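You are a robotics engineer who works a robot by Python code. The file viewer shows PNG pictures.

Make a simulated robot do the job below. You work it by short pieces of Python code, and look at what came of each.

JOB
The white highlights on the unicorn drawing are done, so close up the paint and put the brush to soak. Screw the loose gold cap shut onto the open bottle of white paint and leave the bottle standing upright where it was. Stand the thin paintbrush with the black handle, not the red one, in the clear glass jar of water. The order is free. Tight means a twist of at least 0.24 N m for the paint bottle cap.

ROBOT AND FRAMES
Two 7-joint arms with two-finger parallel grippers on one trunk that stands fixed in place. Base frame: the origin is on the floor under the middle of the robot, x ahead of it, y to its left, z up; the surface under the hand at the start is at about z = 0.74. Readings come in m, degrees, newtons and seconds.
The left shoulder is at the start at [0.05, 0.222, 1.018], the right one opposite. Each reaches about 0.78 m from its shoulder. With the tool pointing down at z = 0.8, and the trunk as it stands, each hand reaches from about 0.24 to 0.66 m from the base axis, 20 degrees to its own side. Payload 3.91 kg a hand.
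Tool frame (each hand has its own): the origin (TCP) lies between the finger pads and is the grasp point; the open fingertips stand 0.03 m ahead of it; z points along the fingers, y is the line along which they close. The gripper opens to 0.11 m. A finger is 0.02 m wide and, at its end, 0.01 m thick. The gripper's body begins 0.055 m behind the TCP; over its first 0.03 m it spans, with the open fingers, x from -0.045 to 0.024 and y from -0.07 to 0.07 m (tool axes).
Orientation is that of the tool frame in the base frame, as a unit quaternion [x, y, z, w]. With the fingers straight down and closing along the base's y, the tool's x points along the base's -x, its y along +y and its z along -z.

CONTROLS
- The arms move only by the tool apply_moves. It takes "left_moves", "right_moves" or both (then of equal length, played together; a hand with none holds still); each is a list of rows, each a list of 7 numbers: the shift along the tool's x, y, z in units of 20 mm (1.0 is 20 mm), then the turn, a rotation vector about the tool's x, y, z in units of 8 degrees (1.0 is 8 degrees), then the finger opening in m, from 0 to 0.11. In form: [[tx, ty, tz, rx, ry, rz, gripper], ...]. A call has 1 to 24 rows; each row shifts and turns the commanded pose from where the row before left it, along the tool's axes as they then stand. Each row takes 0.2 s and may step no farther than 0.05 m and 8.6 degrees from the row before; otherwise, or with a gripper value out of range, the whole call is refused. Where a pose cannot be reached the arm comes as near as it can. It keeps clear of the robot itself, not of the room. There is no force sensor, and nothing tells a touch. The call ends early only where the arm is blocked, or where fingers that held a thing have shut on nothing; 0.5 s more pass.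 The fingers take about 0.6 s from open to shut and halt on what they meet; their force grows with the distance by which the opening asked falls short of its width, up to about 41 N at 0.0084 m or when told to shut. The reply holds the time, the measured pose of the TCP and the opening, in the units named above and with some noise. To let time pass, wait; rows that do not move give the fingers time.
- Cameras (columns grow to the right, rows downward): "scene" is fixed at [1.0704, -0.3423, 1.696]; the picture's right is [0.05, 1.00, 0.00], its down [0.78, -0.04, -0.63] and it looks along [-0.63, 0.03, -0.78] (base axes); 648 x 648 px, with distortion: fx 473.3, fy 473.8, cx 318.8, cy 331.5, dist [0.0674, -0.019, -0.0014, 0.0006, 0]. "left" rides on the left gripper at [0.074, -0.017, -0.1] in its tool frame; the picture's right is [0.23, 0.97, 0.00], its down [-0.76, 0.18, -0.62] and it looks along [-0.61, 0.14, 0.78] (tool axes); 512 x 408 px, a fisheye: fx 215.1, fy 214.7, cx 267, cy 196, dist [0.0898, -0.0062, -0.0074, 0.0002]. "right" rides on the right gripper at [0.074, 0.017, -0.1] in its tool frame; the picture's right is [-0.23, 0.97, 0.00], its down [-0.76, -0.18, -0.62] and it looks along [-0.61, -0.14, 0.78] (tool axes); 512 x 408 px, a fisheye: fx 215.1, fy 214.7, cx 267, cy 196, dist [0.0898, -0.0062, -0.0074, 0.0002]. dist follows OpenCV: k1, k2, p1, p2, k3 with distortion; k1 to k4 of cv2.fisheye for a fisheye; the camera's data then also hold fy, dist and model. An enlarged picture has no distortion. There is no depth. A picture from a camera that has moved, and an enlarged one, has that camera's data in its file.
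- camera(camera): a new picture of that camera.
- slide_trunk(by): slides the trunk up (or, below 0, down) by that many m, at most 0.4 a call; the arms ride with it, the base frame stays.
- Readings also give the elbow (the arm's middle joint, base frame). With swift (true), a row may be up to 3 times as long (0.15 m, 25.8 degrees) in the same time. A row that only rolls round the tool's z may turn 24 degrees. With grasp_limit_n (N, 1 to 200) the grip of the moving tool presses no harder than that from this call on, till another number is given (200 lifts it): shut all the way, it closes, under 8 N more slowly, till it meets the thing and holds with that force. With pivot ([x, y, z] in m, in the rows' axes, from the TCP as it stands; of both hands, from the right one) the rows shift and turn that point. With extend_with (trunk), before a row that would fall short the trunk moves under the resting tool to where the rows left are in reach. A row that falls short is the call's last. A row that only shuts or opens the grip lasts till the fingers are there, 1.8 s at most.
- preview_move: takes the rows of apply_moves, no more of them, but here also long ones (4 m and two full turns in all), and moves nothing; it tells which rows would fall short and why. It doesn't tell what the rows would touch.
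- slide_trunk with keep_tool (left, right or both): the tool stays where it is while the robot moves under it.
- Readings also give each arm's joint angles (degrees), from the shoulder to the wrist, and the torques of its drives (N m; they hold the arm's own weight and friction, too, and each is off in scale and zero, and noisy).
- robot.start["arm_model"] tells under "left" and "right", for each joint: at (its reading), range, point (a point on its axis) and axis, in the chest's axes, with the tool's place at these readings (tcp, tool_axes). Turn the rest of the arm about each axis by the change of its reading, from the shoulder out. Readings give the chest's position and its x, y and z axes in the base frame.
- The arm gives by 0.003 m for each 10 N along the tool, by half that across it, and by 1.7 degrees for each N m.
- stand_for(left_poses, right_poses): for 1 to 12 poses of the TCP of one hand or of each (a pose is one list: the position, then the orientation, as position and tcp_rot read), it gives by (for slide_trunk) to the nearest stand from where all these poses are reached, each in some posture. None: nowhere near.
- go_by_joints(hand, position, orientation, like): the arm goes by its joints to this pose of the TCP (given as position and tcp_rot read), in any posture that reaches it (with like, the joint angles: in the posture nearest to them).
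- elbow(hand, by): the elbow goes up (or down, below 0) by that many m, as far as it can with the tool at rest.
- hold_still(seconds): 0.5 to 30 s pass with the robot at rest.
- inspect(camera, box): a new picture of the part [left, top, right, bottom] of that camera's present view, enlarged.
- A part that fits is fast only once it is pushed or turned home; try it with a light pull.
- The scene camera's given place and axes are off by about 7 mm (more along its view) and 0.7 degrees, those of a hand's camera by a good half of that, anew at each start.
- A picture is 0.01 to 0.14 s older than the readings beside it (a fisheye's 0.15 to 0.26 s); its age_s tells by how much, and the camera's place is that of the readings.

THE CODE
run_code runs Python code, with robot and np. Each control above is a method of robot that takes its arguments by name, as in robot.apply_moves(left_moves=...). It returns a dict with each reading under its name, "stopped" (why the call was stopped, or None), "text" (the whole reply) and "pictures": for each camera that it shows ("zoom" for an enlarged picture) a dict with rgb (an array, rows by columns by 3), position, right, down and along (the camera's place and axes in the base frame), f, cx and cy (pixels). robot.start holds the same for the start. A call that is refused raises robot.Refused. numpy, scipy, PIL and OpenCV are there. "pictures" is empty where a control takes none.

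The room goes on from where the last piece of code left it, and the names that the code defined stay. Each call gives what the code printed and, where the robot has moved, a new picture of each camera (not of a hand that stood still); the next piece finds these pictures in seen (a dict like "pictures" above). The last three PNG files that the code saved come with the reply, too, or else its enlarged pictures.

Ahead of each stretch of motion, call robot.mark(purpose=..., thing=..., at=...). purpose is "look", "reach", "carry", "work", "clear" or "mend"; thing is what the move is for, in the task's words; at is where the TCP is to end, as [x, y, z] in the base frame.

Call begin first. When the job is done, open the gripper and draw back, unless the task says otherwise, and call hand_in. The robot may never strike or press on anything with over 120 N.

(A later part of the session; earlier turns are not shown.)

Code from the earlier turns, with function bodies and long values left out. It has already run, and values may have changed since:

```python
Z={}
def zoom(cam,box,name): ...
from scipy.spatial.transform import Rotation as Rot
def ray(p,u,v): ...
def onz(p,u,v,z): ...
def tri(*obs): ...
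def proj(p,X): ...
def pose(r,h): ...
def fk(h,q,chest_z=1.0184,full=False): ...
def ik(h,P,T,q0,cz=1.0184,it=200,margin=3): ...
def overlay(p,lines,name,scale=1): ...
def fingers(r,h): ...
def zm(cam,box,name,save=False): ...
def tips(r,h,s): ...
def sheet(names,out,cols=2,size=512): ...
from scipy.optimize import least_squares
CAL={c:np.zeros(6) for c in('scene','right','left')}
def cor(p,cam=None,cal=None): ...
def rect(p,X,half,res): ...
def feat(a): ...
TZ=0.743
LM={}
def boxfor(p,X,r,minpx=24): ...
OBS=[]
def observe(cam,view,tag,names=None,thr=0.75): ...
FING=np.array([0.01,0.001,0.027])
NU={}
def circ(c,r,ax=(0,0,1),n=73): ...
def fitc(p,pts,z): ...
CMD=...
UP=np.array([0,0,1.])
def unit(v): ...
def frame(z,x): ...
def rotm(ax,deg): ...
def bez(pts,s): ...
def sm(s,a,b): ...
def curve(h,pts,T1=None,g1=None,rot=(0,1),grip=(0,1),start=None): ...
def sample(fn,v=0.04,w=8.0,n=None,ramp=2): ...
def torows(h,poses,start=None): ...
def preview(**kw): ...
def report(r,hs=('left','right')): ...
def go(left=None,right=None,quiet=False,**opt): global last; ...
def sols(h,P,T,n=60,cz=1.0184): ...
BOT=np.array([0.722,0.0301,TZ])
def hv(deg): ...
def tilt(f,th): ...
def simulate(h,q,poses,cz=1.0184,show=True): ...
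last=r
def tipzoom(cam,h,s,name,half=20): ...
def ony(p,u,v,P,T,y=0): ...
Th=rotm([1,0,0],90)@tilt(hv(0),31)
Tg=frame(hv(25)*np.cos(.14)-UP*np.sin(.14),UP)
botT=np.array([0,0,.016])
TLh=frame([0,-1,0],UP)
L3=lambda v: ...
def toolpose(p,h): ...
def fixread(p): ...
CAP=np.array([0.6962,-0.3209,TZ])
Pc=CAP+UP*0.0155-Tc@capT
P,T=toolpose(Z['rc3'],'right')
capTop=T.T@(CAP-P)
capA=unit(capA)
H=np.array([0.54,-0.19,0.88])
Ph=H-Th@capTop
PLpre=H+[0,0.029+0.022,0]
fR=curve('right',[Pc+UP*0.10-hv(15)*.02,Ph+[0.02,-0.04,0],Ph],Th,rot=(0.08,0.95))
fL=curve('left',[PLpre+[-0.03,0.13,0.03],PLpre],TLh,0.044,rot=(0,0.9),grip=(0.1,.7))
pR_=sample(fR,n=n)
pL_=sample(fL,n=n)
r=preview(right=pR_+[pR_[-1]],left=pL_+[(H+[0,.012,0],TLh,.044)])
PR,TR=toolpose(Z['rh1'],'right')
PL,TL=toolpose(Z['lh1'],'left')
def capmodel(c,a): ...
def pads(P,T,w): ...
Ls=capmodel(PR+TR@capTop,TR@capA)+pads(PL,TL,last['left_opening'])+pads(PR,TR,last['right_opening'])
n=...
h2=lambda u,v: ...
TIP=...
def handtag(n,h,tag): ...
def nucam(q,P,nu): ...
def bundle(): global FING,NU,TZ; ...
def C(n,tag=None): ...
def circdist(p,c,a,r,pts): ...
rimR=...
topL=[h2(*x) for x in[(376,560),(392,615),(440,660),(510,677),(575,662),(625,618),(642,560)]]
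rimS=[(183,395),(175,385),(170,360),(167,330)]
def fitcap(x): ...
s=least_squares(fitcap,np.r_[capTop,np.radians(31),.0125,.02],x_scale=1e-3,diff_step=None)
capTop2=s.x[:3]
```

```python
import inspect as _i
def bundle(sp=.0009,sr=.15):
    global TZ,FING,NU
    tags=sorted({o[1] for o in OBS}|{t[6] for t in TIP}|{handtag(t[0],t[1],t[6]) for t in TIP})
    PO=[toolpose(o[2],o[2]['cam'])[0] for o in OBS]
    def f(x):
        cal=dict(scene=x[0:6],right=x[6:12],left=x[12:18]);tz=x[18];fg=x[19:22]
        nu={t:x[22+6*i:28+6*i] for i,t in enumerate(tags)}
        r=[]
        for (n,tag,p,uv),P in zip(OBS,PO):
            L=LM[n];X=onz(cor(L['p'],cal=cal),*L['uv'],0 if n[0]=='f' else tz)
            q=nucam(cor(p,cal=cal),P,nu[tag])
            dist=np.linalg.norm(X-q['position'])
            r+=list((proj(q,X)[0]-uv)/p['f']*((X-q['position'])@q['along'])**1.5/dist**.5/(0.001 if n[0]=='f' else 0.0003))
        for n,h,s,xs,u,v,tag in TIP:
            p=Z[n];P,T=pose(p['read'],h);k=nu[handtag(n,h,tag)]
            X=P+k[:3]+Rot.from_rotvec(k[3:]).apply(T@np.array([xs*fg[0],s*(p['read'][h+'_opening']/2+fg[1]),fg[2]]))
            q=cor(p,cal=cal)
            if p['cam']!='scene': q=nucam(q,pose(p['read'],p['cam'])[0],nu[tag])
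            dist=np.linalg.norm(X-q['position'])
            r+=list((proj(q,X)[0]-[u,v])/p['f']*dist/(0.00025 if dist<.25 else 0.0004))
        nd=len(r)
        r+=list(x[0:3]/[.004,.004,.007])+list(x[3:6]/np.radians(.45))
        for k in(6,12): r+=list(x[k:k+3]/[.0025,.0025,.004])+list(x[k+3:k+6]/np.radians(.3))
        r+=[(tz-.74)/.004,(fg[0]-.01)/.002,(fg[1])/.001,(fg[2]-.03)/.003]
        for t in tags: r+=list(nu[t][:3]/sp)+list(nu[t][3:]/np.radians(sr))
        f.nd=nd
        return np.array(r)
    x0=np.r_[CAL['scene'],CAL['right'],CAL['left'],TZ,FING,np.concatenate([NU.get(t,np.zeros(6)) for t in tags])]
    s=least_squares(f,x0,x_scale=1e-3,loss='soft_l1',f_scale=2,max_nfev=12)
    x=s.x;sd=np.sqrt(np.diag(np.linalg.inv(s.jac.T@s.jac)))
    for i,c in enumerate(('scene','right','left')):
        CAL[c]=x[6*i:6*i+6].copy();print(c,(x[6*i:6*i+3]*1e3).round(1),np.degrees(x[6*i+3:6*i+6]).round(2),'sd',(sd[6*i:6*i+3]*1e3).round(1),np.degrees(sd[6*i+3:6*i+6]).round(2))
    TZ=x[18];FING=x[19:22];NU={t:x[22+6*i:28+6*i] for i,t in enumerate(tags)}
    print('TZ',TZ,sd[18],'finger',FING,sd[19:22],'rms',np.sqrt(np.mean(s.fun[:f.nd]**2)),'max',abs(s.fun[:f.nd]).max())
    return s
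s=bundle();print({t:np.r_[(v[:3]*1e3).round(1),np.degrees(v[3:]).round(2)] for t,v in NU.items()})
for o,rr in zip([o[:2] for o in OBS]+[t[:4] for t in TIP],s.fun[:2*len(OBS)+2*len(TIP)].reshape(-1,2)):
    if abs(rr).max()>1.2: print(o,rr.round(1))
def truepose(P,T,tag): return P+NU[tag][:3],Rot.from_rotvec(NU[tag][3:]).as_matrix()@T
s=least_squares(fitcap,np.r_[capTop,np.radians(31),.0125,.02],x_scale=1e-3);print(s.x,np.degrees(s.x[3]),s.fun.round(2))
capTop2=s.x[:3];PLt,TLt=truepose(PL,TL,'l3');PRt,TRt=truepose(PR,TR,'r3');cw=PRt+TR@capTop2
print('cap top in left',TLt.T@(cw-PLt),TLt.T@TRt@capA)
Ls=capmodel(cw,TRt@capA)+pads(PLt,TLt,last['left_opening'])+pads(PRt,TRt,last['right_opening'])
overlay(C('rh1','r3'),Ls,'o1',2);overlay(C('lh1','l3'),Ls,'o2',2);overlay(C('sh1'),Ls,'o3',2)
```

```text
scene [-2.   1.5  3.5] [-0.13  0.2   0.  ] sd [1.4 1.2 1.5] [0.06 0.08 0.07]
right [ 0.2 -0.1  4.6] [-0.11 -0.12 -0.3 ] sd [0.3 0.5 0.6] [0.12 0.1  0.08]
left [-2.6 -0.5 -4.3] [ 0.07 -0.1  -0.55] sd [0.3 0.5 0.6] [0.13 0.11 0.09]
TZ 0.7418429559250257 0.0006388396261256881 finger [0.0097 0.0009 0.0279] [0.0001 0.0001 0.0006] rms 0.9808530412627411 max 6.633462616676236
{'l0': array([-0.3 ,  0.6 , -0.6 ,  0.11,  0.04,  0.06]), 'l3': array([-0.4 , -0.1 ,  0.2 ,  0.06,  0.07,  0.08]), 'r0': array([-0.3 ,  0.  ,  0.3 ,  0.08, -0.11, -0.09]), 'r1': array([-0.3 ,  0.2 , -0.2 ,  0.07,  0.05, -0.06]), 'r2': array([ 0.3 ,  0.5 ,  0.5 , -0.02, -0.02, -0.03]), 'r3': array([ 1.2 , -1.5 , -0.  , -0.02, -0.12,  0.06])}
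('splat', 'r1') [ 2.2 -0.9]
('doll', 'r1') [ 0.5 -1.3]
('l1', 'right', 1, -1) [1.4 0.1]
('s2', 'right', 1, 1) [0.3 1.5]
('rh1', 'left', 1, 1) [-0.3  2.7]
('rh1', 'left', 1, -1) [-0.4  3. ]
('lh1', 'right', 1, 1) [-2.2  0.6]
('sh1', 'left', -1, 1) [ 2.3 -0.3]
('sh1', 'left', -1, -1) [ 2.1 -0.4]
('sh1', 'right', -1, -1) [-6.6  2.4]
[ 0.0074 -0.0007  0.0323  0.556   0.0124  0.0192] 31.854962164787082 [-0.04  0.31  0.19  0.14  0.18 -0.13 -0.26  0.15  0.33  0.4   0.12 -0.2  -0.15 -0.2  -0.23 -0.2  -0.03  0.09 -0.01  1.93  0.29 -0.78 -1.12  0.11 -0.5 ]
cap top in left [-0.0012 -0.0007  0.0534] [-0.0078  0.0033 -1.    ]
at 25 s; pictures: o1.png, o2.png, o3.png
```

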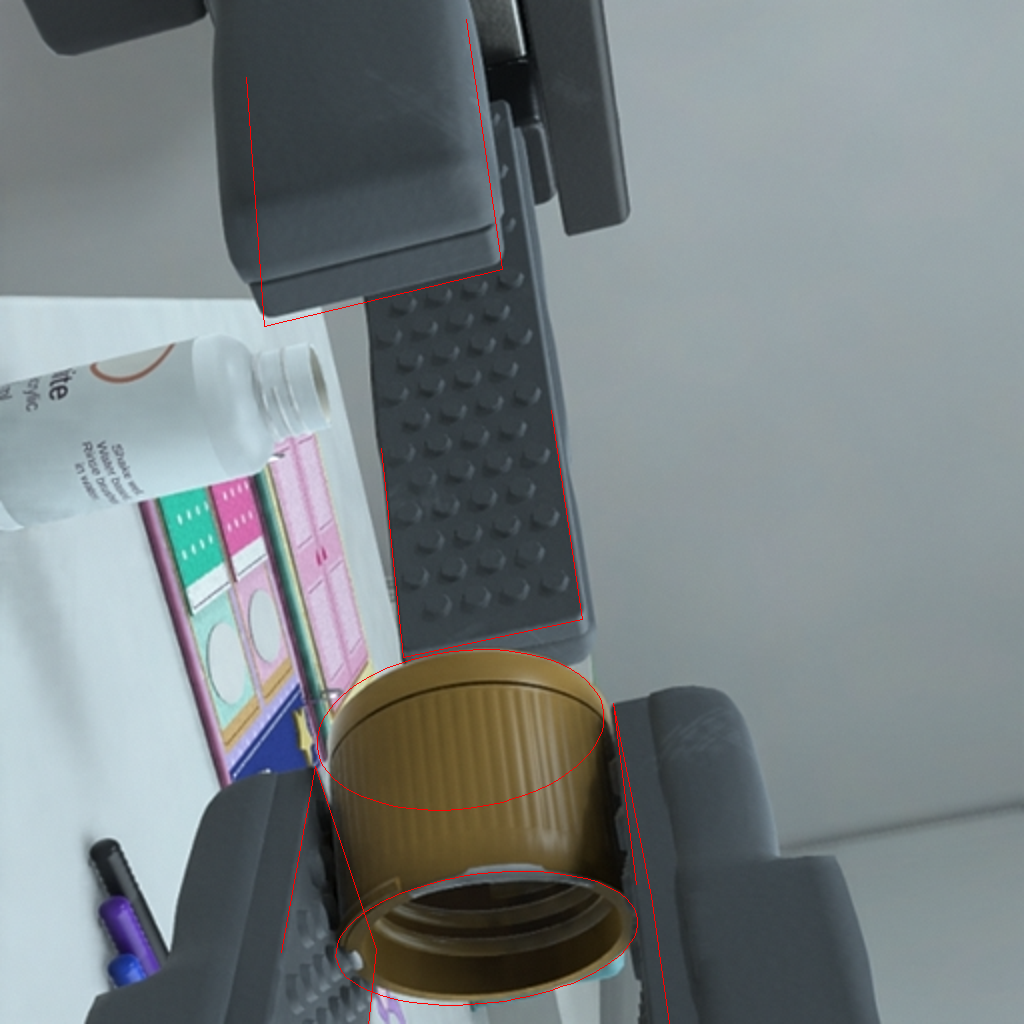

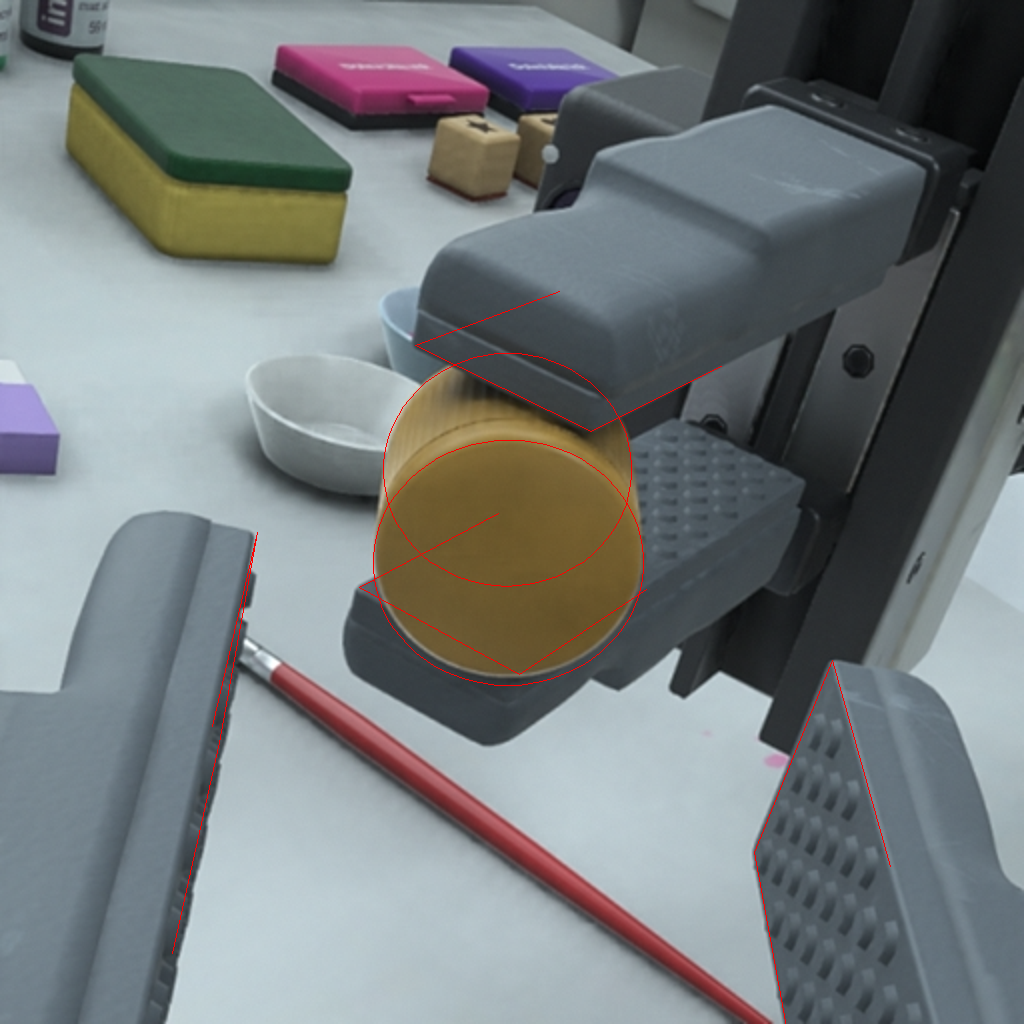

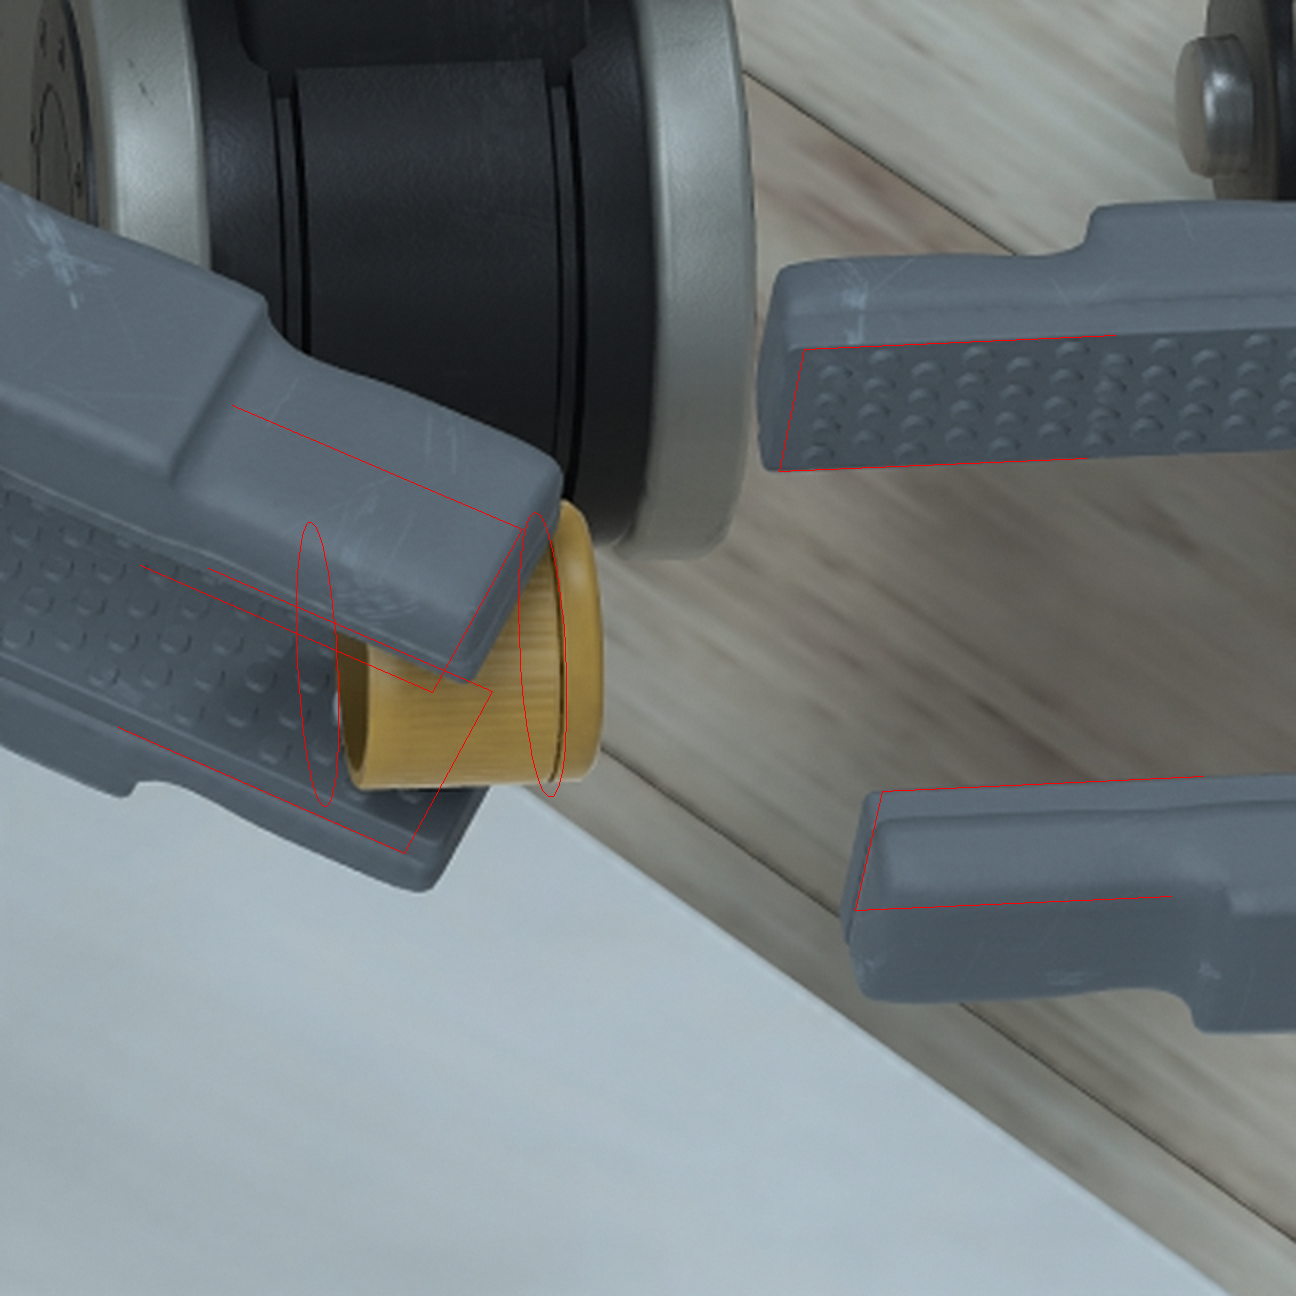

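```python
for c in CAL: CAL[c]=np.r_[CAL[c][:6],0,0,0]
def cor(p,cam=None,cal=None):
    cam=cam or p['cam'];c=(cal or CAL)[cam]
    R=np.array([p['right'],p['down'],p['along']]).T
    R2=R@Rot.from_rotvec(c[3:6]).as_matrix()
    q=dict(p);q['position']=np.array(p['position'])+R@c[:3];q['right'],q['down'],q['along']=R2.T
    q['f']=p['f']*(1+c[6]);q['cx']=p['cx']+c[7]*p['f'];q['cy']=p['cy']+c[8]*p['f']
    if 'fy' in p:q['fy']=p['fy']*(1+c[6])
    return q
def bundle(sp=.0004,sr=.1):
    global TZ,FING,NU
    tags=sorted({o[1] for o in OBS}|{t[6] for t in TIP}|{handtag(t[0],t[1],t[6]) for t in TIP})
    PO=[toolpose(o[2],o[2]['cam'])[0] for o in OBS]
    def f(x):
        cal=dict(scene=x[0:9],right=x[9:18],left=x[18:27]);tz=x[27];fg=x[28:31]
        nu={t:x[31+6*i:37+6*i] for i,t in enumerate(tags)}
        r=[]
        for (n,tag,p,uv),P in zip(OBS,PO):
            L=LM[n];X=onz(cor(L['p'],cal=cal),*L['uv'],0 if n[0]=='f' else tz)
            q=nucam(cor(p,cal=cal),P,nu[tag])
            dist=np.linalg.norm(X-q['position'])
            r+=list((proj(q,X)[0]-uv)/p['f']*((X-q['position'])@q['along'])**1.5/dist**.5/(0.001 if n[0]=='f' else 0.0003))
        for n,h,s,xs,u,v,tag in TIP:
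            p=Z[n];P,T=pose(p['read'],h);k=nu[handtag(n,h,tag)]
            X=P+k[:3]+Rot.from_rotvec(k[3:]).apply(T@np.array([xs*fg[0],s*(p['read'][h+'_opening']/2+fg[1]),fg[2]]))
            q=cor(p,cal=cal)
            if p['cam']!='scene': q=nucam(q,pose(p['read'],p['cam'])[0],nu[tag])
            dist=np.linalg.norm(X-q['position'])
            r+=list((proj(q,X)[0]-[u,v])/p['f']*dist/(0.00025 if dist<.25 else 0.0004))
        nd=len(r)
        r+=list(x[0:3]/[.004,.004,.007])+list(x[3:6]/np.radians(.45))
        for k in(9,18): r+=list(x[k:k+3]/[.0025,.0025,.004])+list(x[k+3:k+6]/np.radians(.3))
        for k in(0,9,18): r+=list(x[k+6:k+9]/.01)
        r+=[(tz-.74)/.004,(fg[0]-.01)/.002,(fg[1])/.001,(fg[2]-.03)/.003]
        for t in tags: r+=list(nu[t][:3]/sp)+list(nu[t][3:]/np.radians(sr))
        f.nd=nd
        return np.array(r)
    x0=np.r_[CAL['scene'],CAL['right'],CAL['left'],TZ,FING,np.concatenate([NU.get(t,np.zeros(6)) for t in tags])]
    s=least_squares(f,x0,x_scale=1e-3,loss='soft_l1',f_scale=2,max_nfev=15)
    x=s.x;sd=np.sqrt(np.diag(np.linalg.inv(s.jac.T@s.jac)))
    for i,c in enumerate(('scene','right','left')):
        CAL[c]=x[9*i:9*i+9].copy();print(c,(x[9*i:9*i+3]*1e3).round(1),np.degrees(x[9*i+3:9*i+6]).round(2),x[9*i+6:9*i+9],'sd',(sd[9*i:9*i+3]*1e3).round(1),sd[9*i+6:9*i+9])
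    TZ=x[27];FING=x[28:31];NU={t:x[31+6*i:37+6*i] for i,t in enumerate(tags)}
    print('TZ',TZ,sd[27],'finger',FING,sd[28:31],'rms',np.sqrt(np.mean(s.fun[:f.nd]**2)),'max',abs(s.fun[:f.nd]).max())
    for o,rr in zip([o[:2] for o in OBS]+[t[:4] for t in TIP],s.fun[:f.nd].reshape(-1,2)):
        if abs(rr).max()>1.3: print(o,rr.round(1))
    print({t:np.r_[(v[:3]*1e3).round(1),np.degrees(v[3:]).round(2)] for t,v in NU.items()})
    return s
s=bundle()
for n in('rh1','lh1'):print({k:Z[n][k] for k in('f','cx','cy')})
```

```text
scene [-1.2  0.3  1.1] [0.03 0.13 0.01] [ 0.0019 -0.0003 -0.0039] sd [1.5 1.8 3.5] [0.0036 0.0034 0.0034]
right [0.1 0.1 5.1] [-0.25 -0.13 -0.3 ] [-0.0025 -0.0009  0.0029] sd [0.3 0.4 0.5] [0.0019 0.0013 0.0027]
left [-2.8 -0.1 -4.3] [ 0.02 -0.16 -0.58] [ 0.0014 -0.0021  0.003 ] sd [0.4 0.4 0.6] [0.0023 0.0024 0.0029]
TZ 0.7419425031382357 0.00042659951643915175 finger [0.0096 0.0008 0.0277] [0.0001 0.0001 0.0004] rms 0.9477066823496196 max 5.719994756629766
('splat', 'r1') [ 1.7 -0.8]
('uni2', 'l3') [-1.7 -0.7]
('l1', 'right', 1, -1) [ 1.3 -0. ]
('s2', 'right', 1, 1) [0.2 1.5]
('rh1', 'left', 1, 1) [-0.5  2.7]
('rh1', 'left', 1, -1) [-0.7  3.2]
('lh1', 'right', 1, 1) [-2.1  0.7]
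('sh1', 'left', -1, 1) [ 2.7 -0.3]
('sh1', 'left', -1, -1) [ 2.6 -0.5]
('sh1', 'right', -1, -1) [-5.7  2. ]
{'l0': array([ 0.  ,  0.5 , -0.2 ,  0.05,  0.03,  0.05]), 'l3': array([-0.6 , -0.1 ,  0.1 ,  0.04,  0.04,  0.04]), 'r0': array([-0.1 , -0.1 ,  0.2 ,  0.  , -0.09, -0.09]), 'r1': array([-0.3 ,  0.  , -0.2 ,  0.08,  0.04,  0.01]), 'r2': array([ 0.1 ,  0.4 ,  0.3 ,  0.03, -0.02, -0.  ]), 'r3': array([ 1.  , -1.  , -0.1 , -0.03, -0.06,  0.  ])}
{'f': 812.7, 'cx': 242.7, 'cy': 534.5}
{'f': 929.8, 'cx': 241.3, 'cy': 472.1}
at 25 s; pictures: none, as the robot has not moved
```

```python
last=robot.hold_still(seconds=0.5);report(last)
fixread(zm('right',[210,70,330,190],'rh2'));fixread(zm('left',[215,95,325,205],'lh2'));zm('scene',[355,348,411,404],'sh2')
PR2,TR2=toolpose(Z['rh2'],'right');PL2,TL2=toolpose(Z['lh2'],'left');print(PR2-PR,PL2-PL)
Ls=capmodel(PR2+TR2@capTop,TR2@capA)+pads(PL2,TL2,last['left_opening'])+pads(PR2,TR2,last['right_opening'])
overlay(C('rh2'),Ls,'o1',2);overlay(C('lh2'),Ls,'o2',2);overlay(C('sh2'),Ls,'o3',2)
```

```text
left [ 0.5399 -0.1388  0.8803] err mm [-0.1  0.2  0.3] deg [ 0.06 -0.17 -0.06] open 0.0447 
  q [63.3, 6.4, -66.1, 55.7, -34.0, 46.5, -89.1] tau [16.94, -1.29, 5.57, 2.97, 0.55, 0.07, 0.02]
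right [ 0.5299 -0.2228  0.8803] err mm [0.8 0.3 0.3] deg [ 0.06 -0.08 -0.1 ] open 0.0239 
  q [35.0, 59.3, -40.5, 91.7, 155.7, -38.1, -0.9] tau [9.66, 6.53, 6.2, 2.73, 0.72, -0.06, 0.09]
[ 0.0001 -0.     -0.0002] [-0.0001  0.0004 -0.0001]
at 26 s; pictures: scene, left, o1.png, o2.png, o3.png
```

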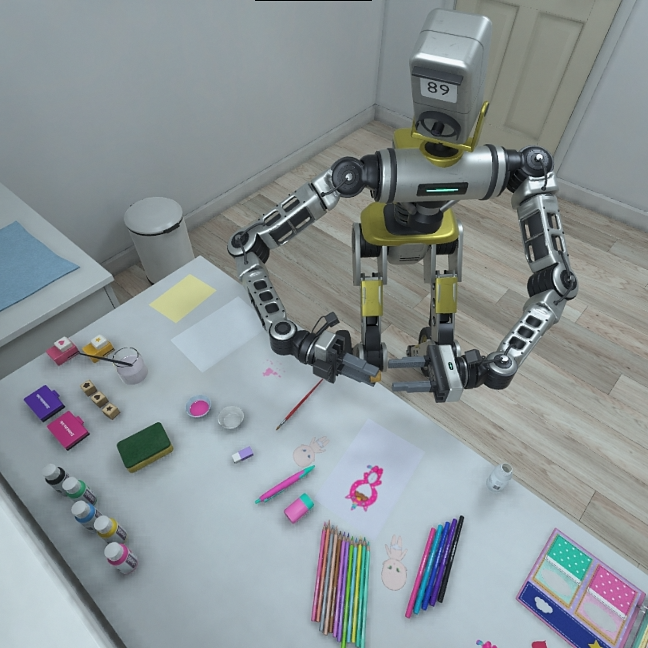

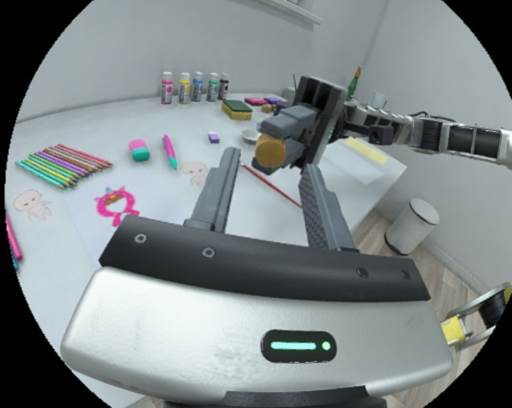

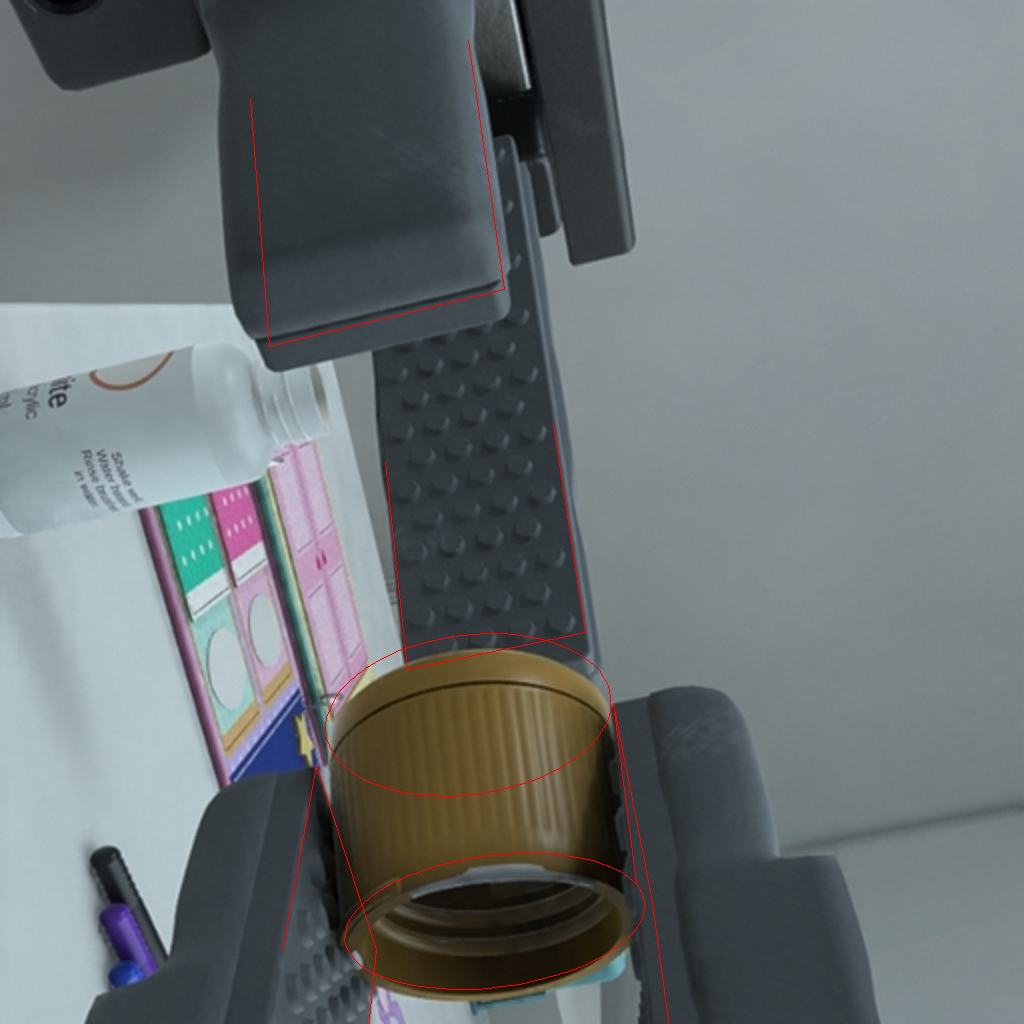

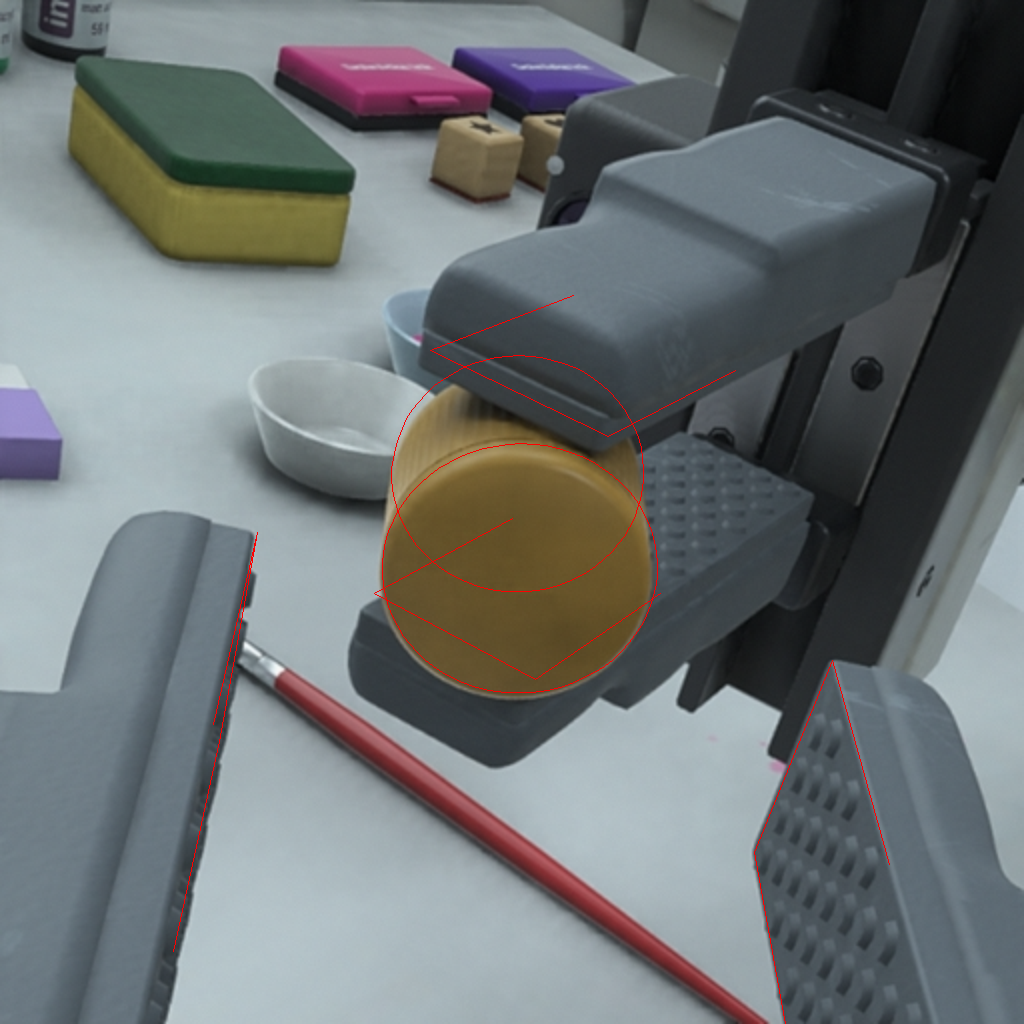

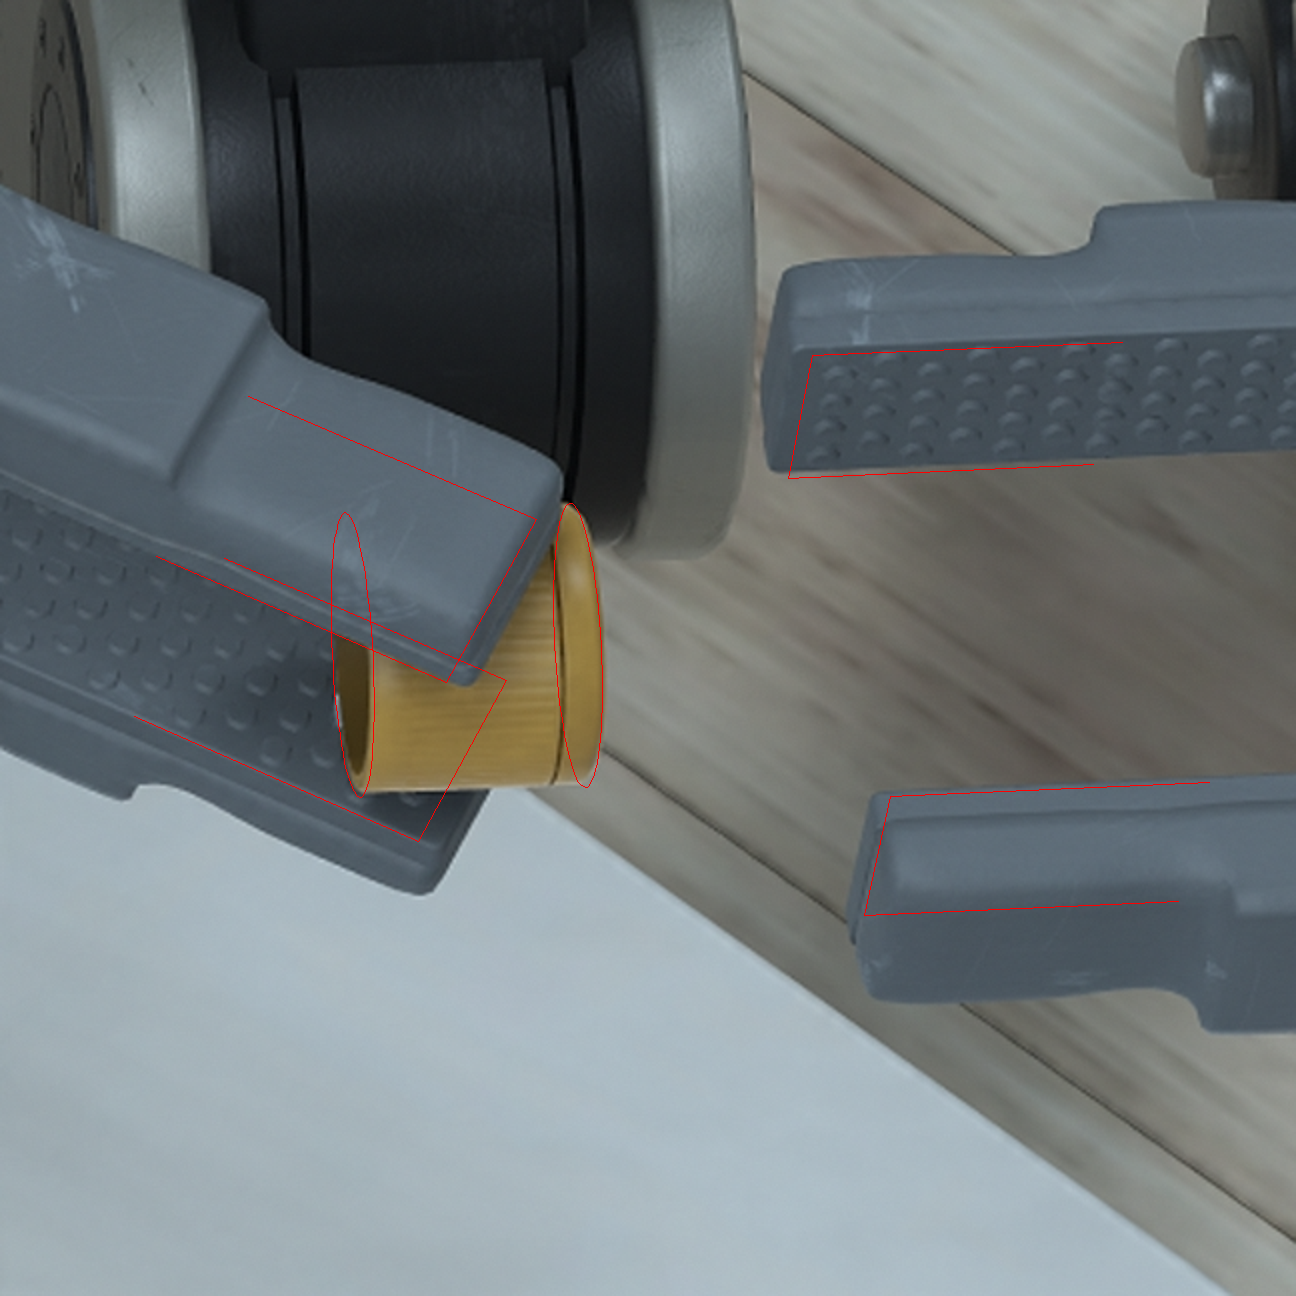

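```python
OBS[:]=[o for o in OBS if o[1] not in('r2','l3')]
TIP[:]=[t for t in TIP if t[0] not in('rh1','lh1','sh1')]
observe('left',seen['left'],'l4',names=['doll','uni1','uni2','doll2','yel2','yel3'],thr=0.8)
def setread(names,PR,TR,PL,TL):
    for n in names:
        rd=dict(Z[n]['read']);rd['right_position']=PR;rd['right_tcp_rot']=Rot.from_matrix(TR).as_quat();rd['left_position']=PL;rd['left_tcp_rot']=Rot.from_matrix(TL).as_quat();Z[n]['read']=rd
PR,TR,PL,TL=PR2,TR2,PL2,TL2;setread(('rh2','lh2','sh2'),PR,TR,PL,TL)
TIP+=[('rh2','left',1,1,*h2(509,316),'r4'),('rh2','left',1,-1,*h2(272,372),'r4'),('rh2','left',-1,1,*h2(588,663),'r4'),('rh2','right',1,1,*h2(612,705),'r4'),('rh2','right',-1,1,*h2(315,768),'r4'),
('lh2','right',1,-1,*h2(422,364),'l4'),('lh2','right',1,1,*h2(607,451),'l4'),('lh2','right',-1,-1,*h2(362,608),'l4'),('lh2','left',-1,1,*h2(256,534),'l4'),('lh2','left',1,1,*h2(835,661),'l4'),('lh2','left',1,-1,*h2(755,853),'l4'),
('sh2','left',1,1,*h2(803,349),'l4'),('sh2','left',1,-1,*h2(781,471),'l4'),('sh2','left',-1,1,*h2(876,792),'l4'),('sh2','right',-1,-1,*h2(436,845),'r4')]
s=bundle()
PLt,TLt=truepose(PL,TL,'l4');PRt,TRt=truepose(PR,TR,'r4')
topL=[h2(*x) for x in[(381,580),(398,636),(447,682),(517,699),(583,684),(634,639),(651,580)]]
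rimS=[h2(*x) for x in[(363,794),(347,772),(338,725),(334,660)]]
def fitcap(x):
    a=TRt@unit([np.sin(x[3]),0,np.cos(x[3])]);c=PRt+TRt@x[:3]
    return np.r_[circdist(C('rh2','r4'),c-a*x[5],a,x[4],rimR),circdist(C('lh2','l4'),c-a*.001,a,x[4],topL),circdist(C('sh2'),c-a*x[5],a,x[4],rimS),(x[3]-np.radians(31.2))*.01,(x[5]-.02)*.5]*1e3
s=least_squares(fitcap,np.r_[capTop,np.radians(31),.0125,.02],x_scale=1e-3);print(s.x,np.degrees(s.x[3]),s.fun.round(2))
cw=PRt+TRt@s.x[:3];print('cap top in left',TLt.T@(cw-PLt),TLt.T@TRt@capA,'right centre plane in left x',(TLt.T@(PRt+TRt@(s.x[:3]*[1,0,1])-PLt)))
Ls=capmodel(cw,TRt@capA)+pads(PLt,TLt,last['left_opening'])+pads(PRt,TRt,last['right_opening'])
fixread(zm('right',[195,85,255,145],'rbot'))
BOT[2]=TZ
overlay(C('rbot','r4'),[circ(BOT,.0165),circ(BOT+UP*.086,.0103)],'o1',2)
```

```text
l4 uni2 0.96 [-1.4  3.2]
l4 doll2 0.85 [-0.5  2.4]
scene [-1.4  2.7  2. ] [-0.1   0.15 -0.01] [ 0.0023  0.0001 -0.0002] sd [1.5 1.8 3.5] [0.0036 0.0034 0.0034]
right [ 0.1 -1.   6. ] [-0.16 -0.12 -0.28] [-0.0023 -0.0005  0.0011] sd [0.3 0.4 0.5] [0.0019 0.0013 0.0027]
left [-2.9 -1.2 -3. ] [ 0.13 -0.06 -0.53] [ 0.0009 -0.0016  0.0009] sd [0.4 0.4 0.6] [0.0023 0.0024 0.0029]
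TZ 0.7406262779275796 0.00045659201296538194 finger [0.0097 0.0009 0.0293] [0.0001 0.0001 0.0003] rms 0.6224833389571407 max 3.0379536070069757
('splat', 'r1') [ 1.7 -0.6]
('uni2', 'l4') [-1.4 -0.9]
('s2', 'right', 1, 1) [0.5 1.6]
('rh2', 'left', -1, 1) [ 0.5 -3. ]
('lh2', 'right', -1, -1) [1.6 0.1]
{'l0': array([-0.  ,  0.2 , -0.2 , -0.  , -0.01,  0.06]), 'l4': array([0.4 , 0.  , 0.1 , 0.  , 0.03, 0.01]), 'r0': array([-0.1 , -0.3 ,  0.2 ,  0.  , -0.12, -0.07]), 'r1': array([-0.2 , -0.2 , -0.2 ,  0.03,  0.04, -0.01]), 'r2': array([-0.3 ,  0.2 ,  0.1 ,  0.01,  0.01,  0.02]), 'r4': array([ 0.2 ,  0.1 , -0.1 , -0.01, -0.05,  0.05])}
[ 0.0072 -0.0007  0.0337  0.5208  0.0123  0.0195] 29.839348063908037 [-0.02  0.28  0.08  0.04  0.23  0.09 -0.15 -0.23 -0.22 -0.14 -0.3  -0.4   0.12  0.03 -0.04 -0.13 -0.09 -0.04 -0.1   0.38  0.45  0.55  0.47 -0.24 -0.24]
cap top in left [-0.0012  0.0002  0.0512] [-0.009   0.0043 -1.    ] right centre plane in left x [-0.0005  0.0002  0.0512]
at 26 s; pictures: o1.png
```

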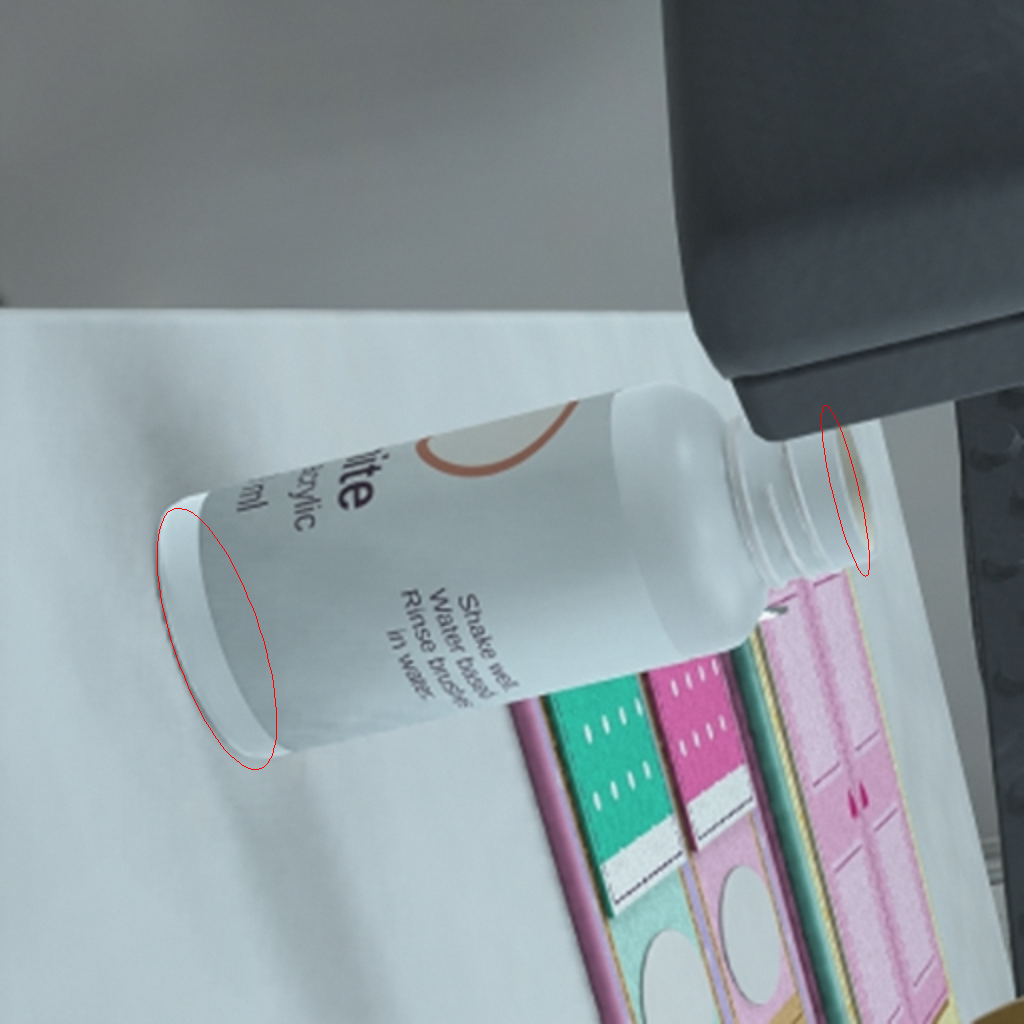

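```python
PLh=CMD['left'][0]+TLh@np.array([-0.0007,0.0001,0.0387])
pa=sample(curve('left',[PLh],TLh),v=0.02)
r=preview(left=pa+[(PLh,TLh,0.0)])
if 'fall short' not in r['text']:
    robot.mark(purpose='reach',thing='gold cap',at=L3(PLh))
    r=go(left=pa)
    if not r['stopped'] and np.linalg.norm(pose(r,'left')[0]-PLh)<0.002:
        r=go(left=[(PLh,TLh,0.0)],grasp_limit_n=22);report(r,['right'])
    fixread(zm('right',[210,90,330,210],'rh3',True));fixread(zm('left',[215,110,325,220],'lh3',True));zm('scene',[350,348,406,404],'sh3',True)
```

```text
every row is in reach
t 27.0 rows 4 chest [-0.0009, 0.0016, 1.0164]
left [ 0.5404 -0.1766  0.8789] err mm [ 0.5  1.1 -0.4] deg [ 0.06 -0.17 -0.06] open 0.0447 
  q [64.1, -0.7, -66.1, 48.6, -34.6, 46.0, -90.6] tau [17.56, -2.25, 4.84, 3.15, 0.55, -0.02, 0.04]
t 28.2 rows 1 chest [-0.0009, 0.0015, 1.0164]
left [ 0.5408 -0.1764  0.8789] err mm [ 0.9  1.3 -0.4] deg [ 0.11 -0.11 -0.  ] open 0.024 
  q [64.1, -0.7, -66.1, 48.6, -34.6, 46.0, -90.6] tau [17.36, -3.35, 5.14, 2.77, 0.52, 0.16, 0.0]
right [ 0.5298 -0.2227  0.8804] err mm [0.7 0.4 0.4] deg [ 0.11 -0.02 -0.2 ] open 0.0239 
  q [35.0, 59.3, -40.5, 91.7, 155.7, -38.1, -0.9] tau [9.64, 6.41, 6.22, 2.5, 0.74, -0.01, 0.09]
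at 28 s; pictures: scene, left, rh3.png, lh3.png, sh3.png
```

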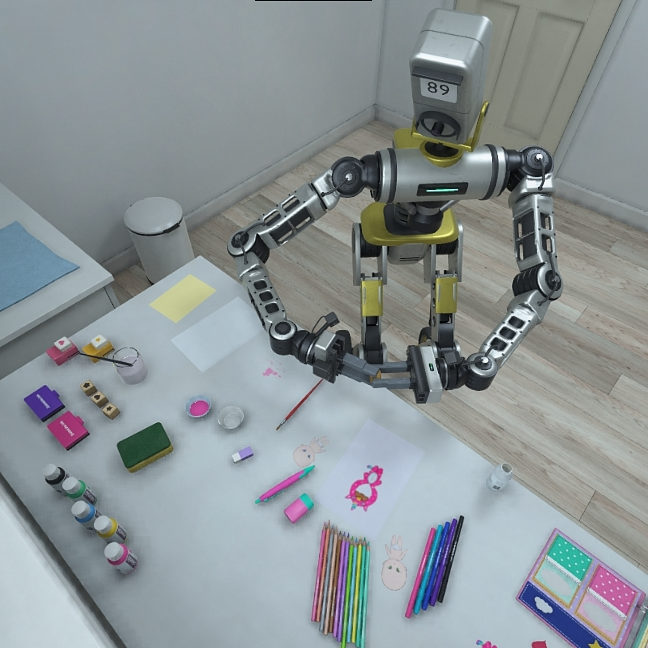

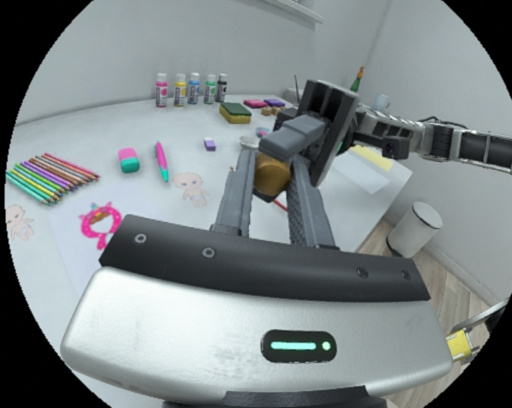

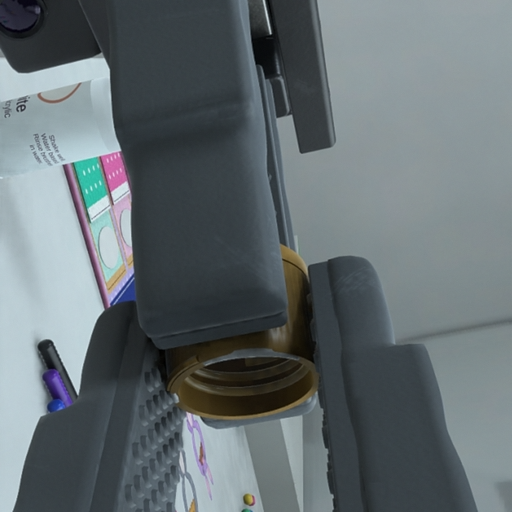

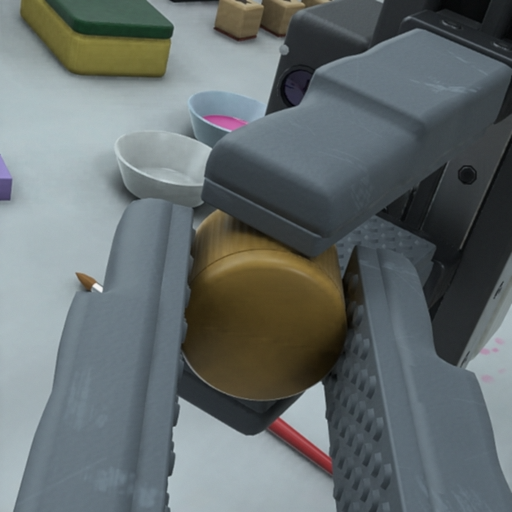

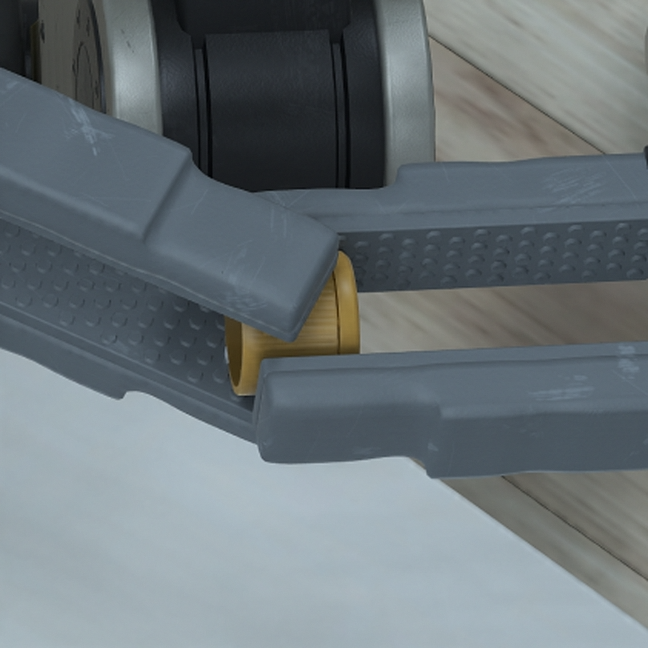

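```python
bb=fitc(C('bottle'),[(209,392),(213,420),(228,445),(255,464),(285,471),(315,465),(335,451),(213,370)],TZ+.0015);print('bottle base',bb)
print('left view',fitc(C('lbottle','l0'),[(200,181),(210,162),(228,152),(250,149),(275,156),(292,172),(298,190)],TZ+.0015))
BOT=np.array([bb[0],bb[1],TZ]);Pg=BOT+UP*.047-Tg@botT;preG=Pg-hv(25)*0.05+UP*0.008
def handpts(h,P,T,g):
    sy=1 if h=='right' else -1
    pts=[(0,s*(g/2+.007),z,.012) for s in(-1,1) for z in(.02,0,-.02,-.04)]
    pts+=[(0,y,z,.027) for y in(-.045,-.015,.015,.045) for z in(-.075,-.095)]+[(-.033,0,-.078,.02),(-.033,0,-.1,.02),(.083,sy*.02,-.112,.022),(.05,sy*.01,-.13,.015),(0,0,-.135,.042),(0,0,-.19,.05)]
    a=np.array(pts);return P+a[:,:3]@T.T,a[:,3]
def clear(pl,pr):
    A,ra=handpts('left',pl[0],pl[1],max(pl[2],.024));B,rb=handpts('right',pr[0],pr[1],max(pr[2],.033))
    return round(float((np.linalg.norm(A[:,None]-B[None],axis=2)-ra[:,None]-rb[None]).min()),3)
W=np.array([0.53,-0.01,TZ+.035]);Pw=W+UP*.047-Tg@botT
def TLf(pitch,roll): return rotm([1,0,0],pitch)@TLh@rotm([0,0,1],-roll)
PLwait=np.array([0.52,0.02,1.0])
fL=lambda s:(bez([PLh,PLh+[0,.12,0],PLwait+[0,0,-.03],PLwait],s),TLf(90*sm(s,.08,1),150*sm(s,.08,1)),0.0)
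pL_=sample(fL,w=8.4);n=len(pL_)
Ropen=(Ph,Th,0.065)
pR_=[Ropen]*3+sample(curve('right',[Ph+[.03,.02,0],preG-hv(25)*.06+UP*.04,preG],Tg,rot=(0.02,.88),start=Ropen),n=n-3)
print(n,[clear(a,b) for a,b in zip(pL_,pR_)])
print('lowest',[round(float((lambda A,r:(A[:,2]-r).min())(*handpts('right',*b))-TZ),3) for b in pR_])
print(np.abs(np.array(torows('right',pR_))[:,3:6]).max())
PLw=W+UP*(.087+.033)
for phi in(200,215,230,245,260):
    print(phi,end=' ');preview(left=pL_[1::2]+[pL_[-1],(PLw,TLf(90,phi),0),(PLw,TLf(90,phi),0)],right=pR_[1::2]+[(Pg,Tg,.065),(Pw,Tg,0.033),(Pw,Tg,0.033)])
print([clear((PLw-UP*.013,TLf(90,phi),0),(Pw,Tg,0)) for phi in range(0,360,15)])
```

```text
bottle base [0.7226 0.0293 0.0163]
left view [0.7204 0.0295 0.0165]
24 [0.024, 0.034, 0.043, 0.052, 0.062, 0.067, 0.071, 0.075, 0.078, 0.081, 0.084, 0.088, 0.094, 0.094, 0.085, 0.078, 0.071, 0.067, 0.065, 0.065, 0.068, 0.074, 0.079, 0.084]
lowest [0.067, 0.067, 0.067, 0.067, 0.065, 0.063, 0.061, 0.06, 0.058, 0.057, 0.056, 0.055, 0.054, 0.054, 0.053, 0.052, 0.049, 0.045, 0.041, 0.037, 0.033, 0.029, 0.02, 0.015]
0.6250508574992731
200 every row is in reach
215 every row is in reach
230 left hand would fall short: row 14, 15 (row 14: joint 3, 7 at its end (1 is at the shoulder); short by 0.005 m and 3.0 degrees; another posture of the arm reaches the last pose; with extend_with the robot looks for a place from which the rows are in reach)
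245 left hand would fall short: row 14, 15 (row 14: joint 3, 7 at its end (1 is at the shoulder); short by 0.02 m and 18.0 degrees; another posture of the arm reaches the last pose; with extend_with the robot looks for a place from which the rows are in reach)
260 left hand would fall short: row 14, 15 (row 14: joint 3, 7 at its end (1 is at the shoulder); short by 0.032 m and 32.0 degrees; another posture of the arm reaches the last pose; with extend_with the robot looks for a place from which the rows are in reach)
[0.017, 0.019, 0.02, 0.017, 0.016, 0.015, 0.015, 0.016, 0.017, 0.015, 0.015, 0.015, 0.017, 0.019, 0.02, 0.017, 0.016, 0.015, 0.015, 0.016, 0.017, 0.015, 0.015, 0.015]
at 28 s; pictures: scene
```

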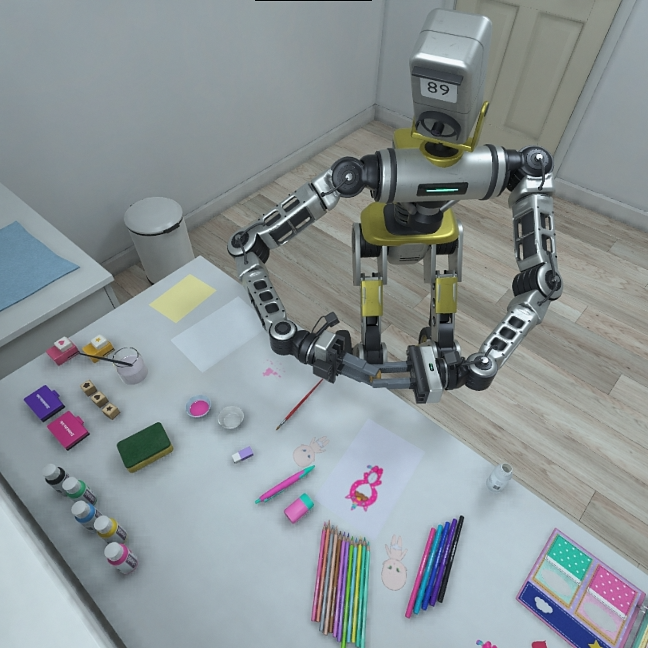

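```python
robot.mark(purpose='clear',thing='gold cap',at=L3(Ph))
r=go(right=[Ropen],grasp_limit_n=200);print(r['left_opening'])
if r['left_opening']>0.022 and r['right_opening']>0.06:
    robot.mark(purpose='reach',thing='open bottle of white paint',at=L3(Pg))
    r=go(left=pL_,right=pR_)
    print(r['left_elbow'],r['right_elbow'])
```

```text
t 29.0 rows 1 chest [-0.0009, 0.0015, 1.0164]
right [ 0.5299 -0.2228  0.8804] err mm [0.8 0.3 0.4] deg [ 0.11 -0.02 -0.2 ] open 0.0648 
  q [35.0, 59.3, -40.5, 91.7, 155.7, -38.1, -0.9] tau [9.1, 6.61, 6.26, 2.84, 0.73, -0.06, 0.09]
0.0239
t 34.2 rows 24 chest [-0.0003, -0.0008, 1.0165]
left [0.521  0.0206 1.0001] err mm [1.  0.6 0.1] deg [-0.1  -0.06 -0.26] open 0.0239 
  q [126.8, -0.8, -126.2, 54.2, -39.9, 87.7, 101.7] tau [15.65, 2.18, 3.37, -4.12, -0.02, 0.09, -0.01]
right [0.663  0.0018 0.7965] err mm [ 0.1  0.3 -1.4] deg [-0.04  0.06 -0.31] open 0.0648 
  q [51.7, 14.1, -64.4, 69.3, 158.1, 23.1, 74.1] tau [13.06, -0.56, 4.95, 4.45, -0.31, -0.24, 0.05]
[0.2945, 0.2037, 1.1856] [0.2837, -0.2775, 0.8404]
at 34 s; pictures: scene, right, left
```

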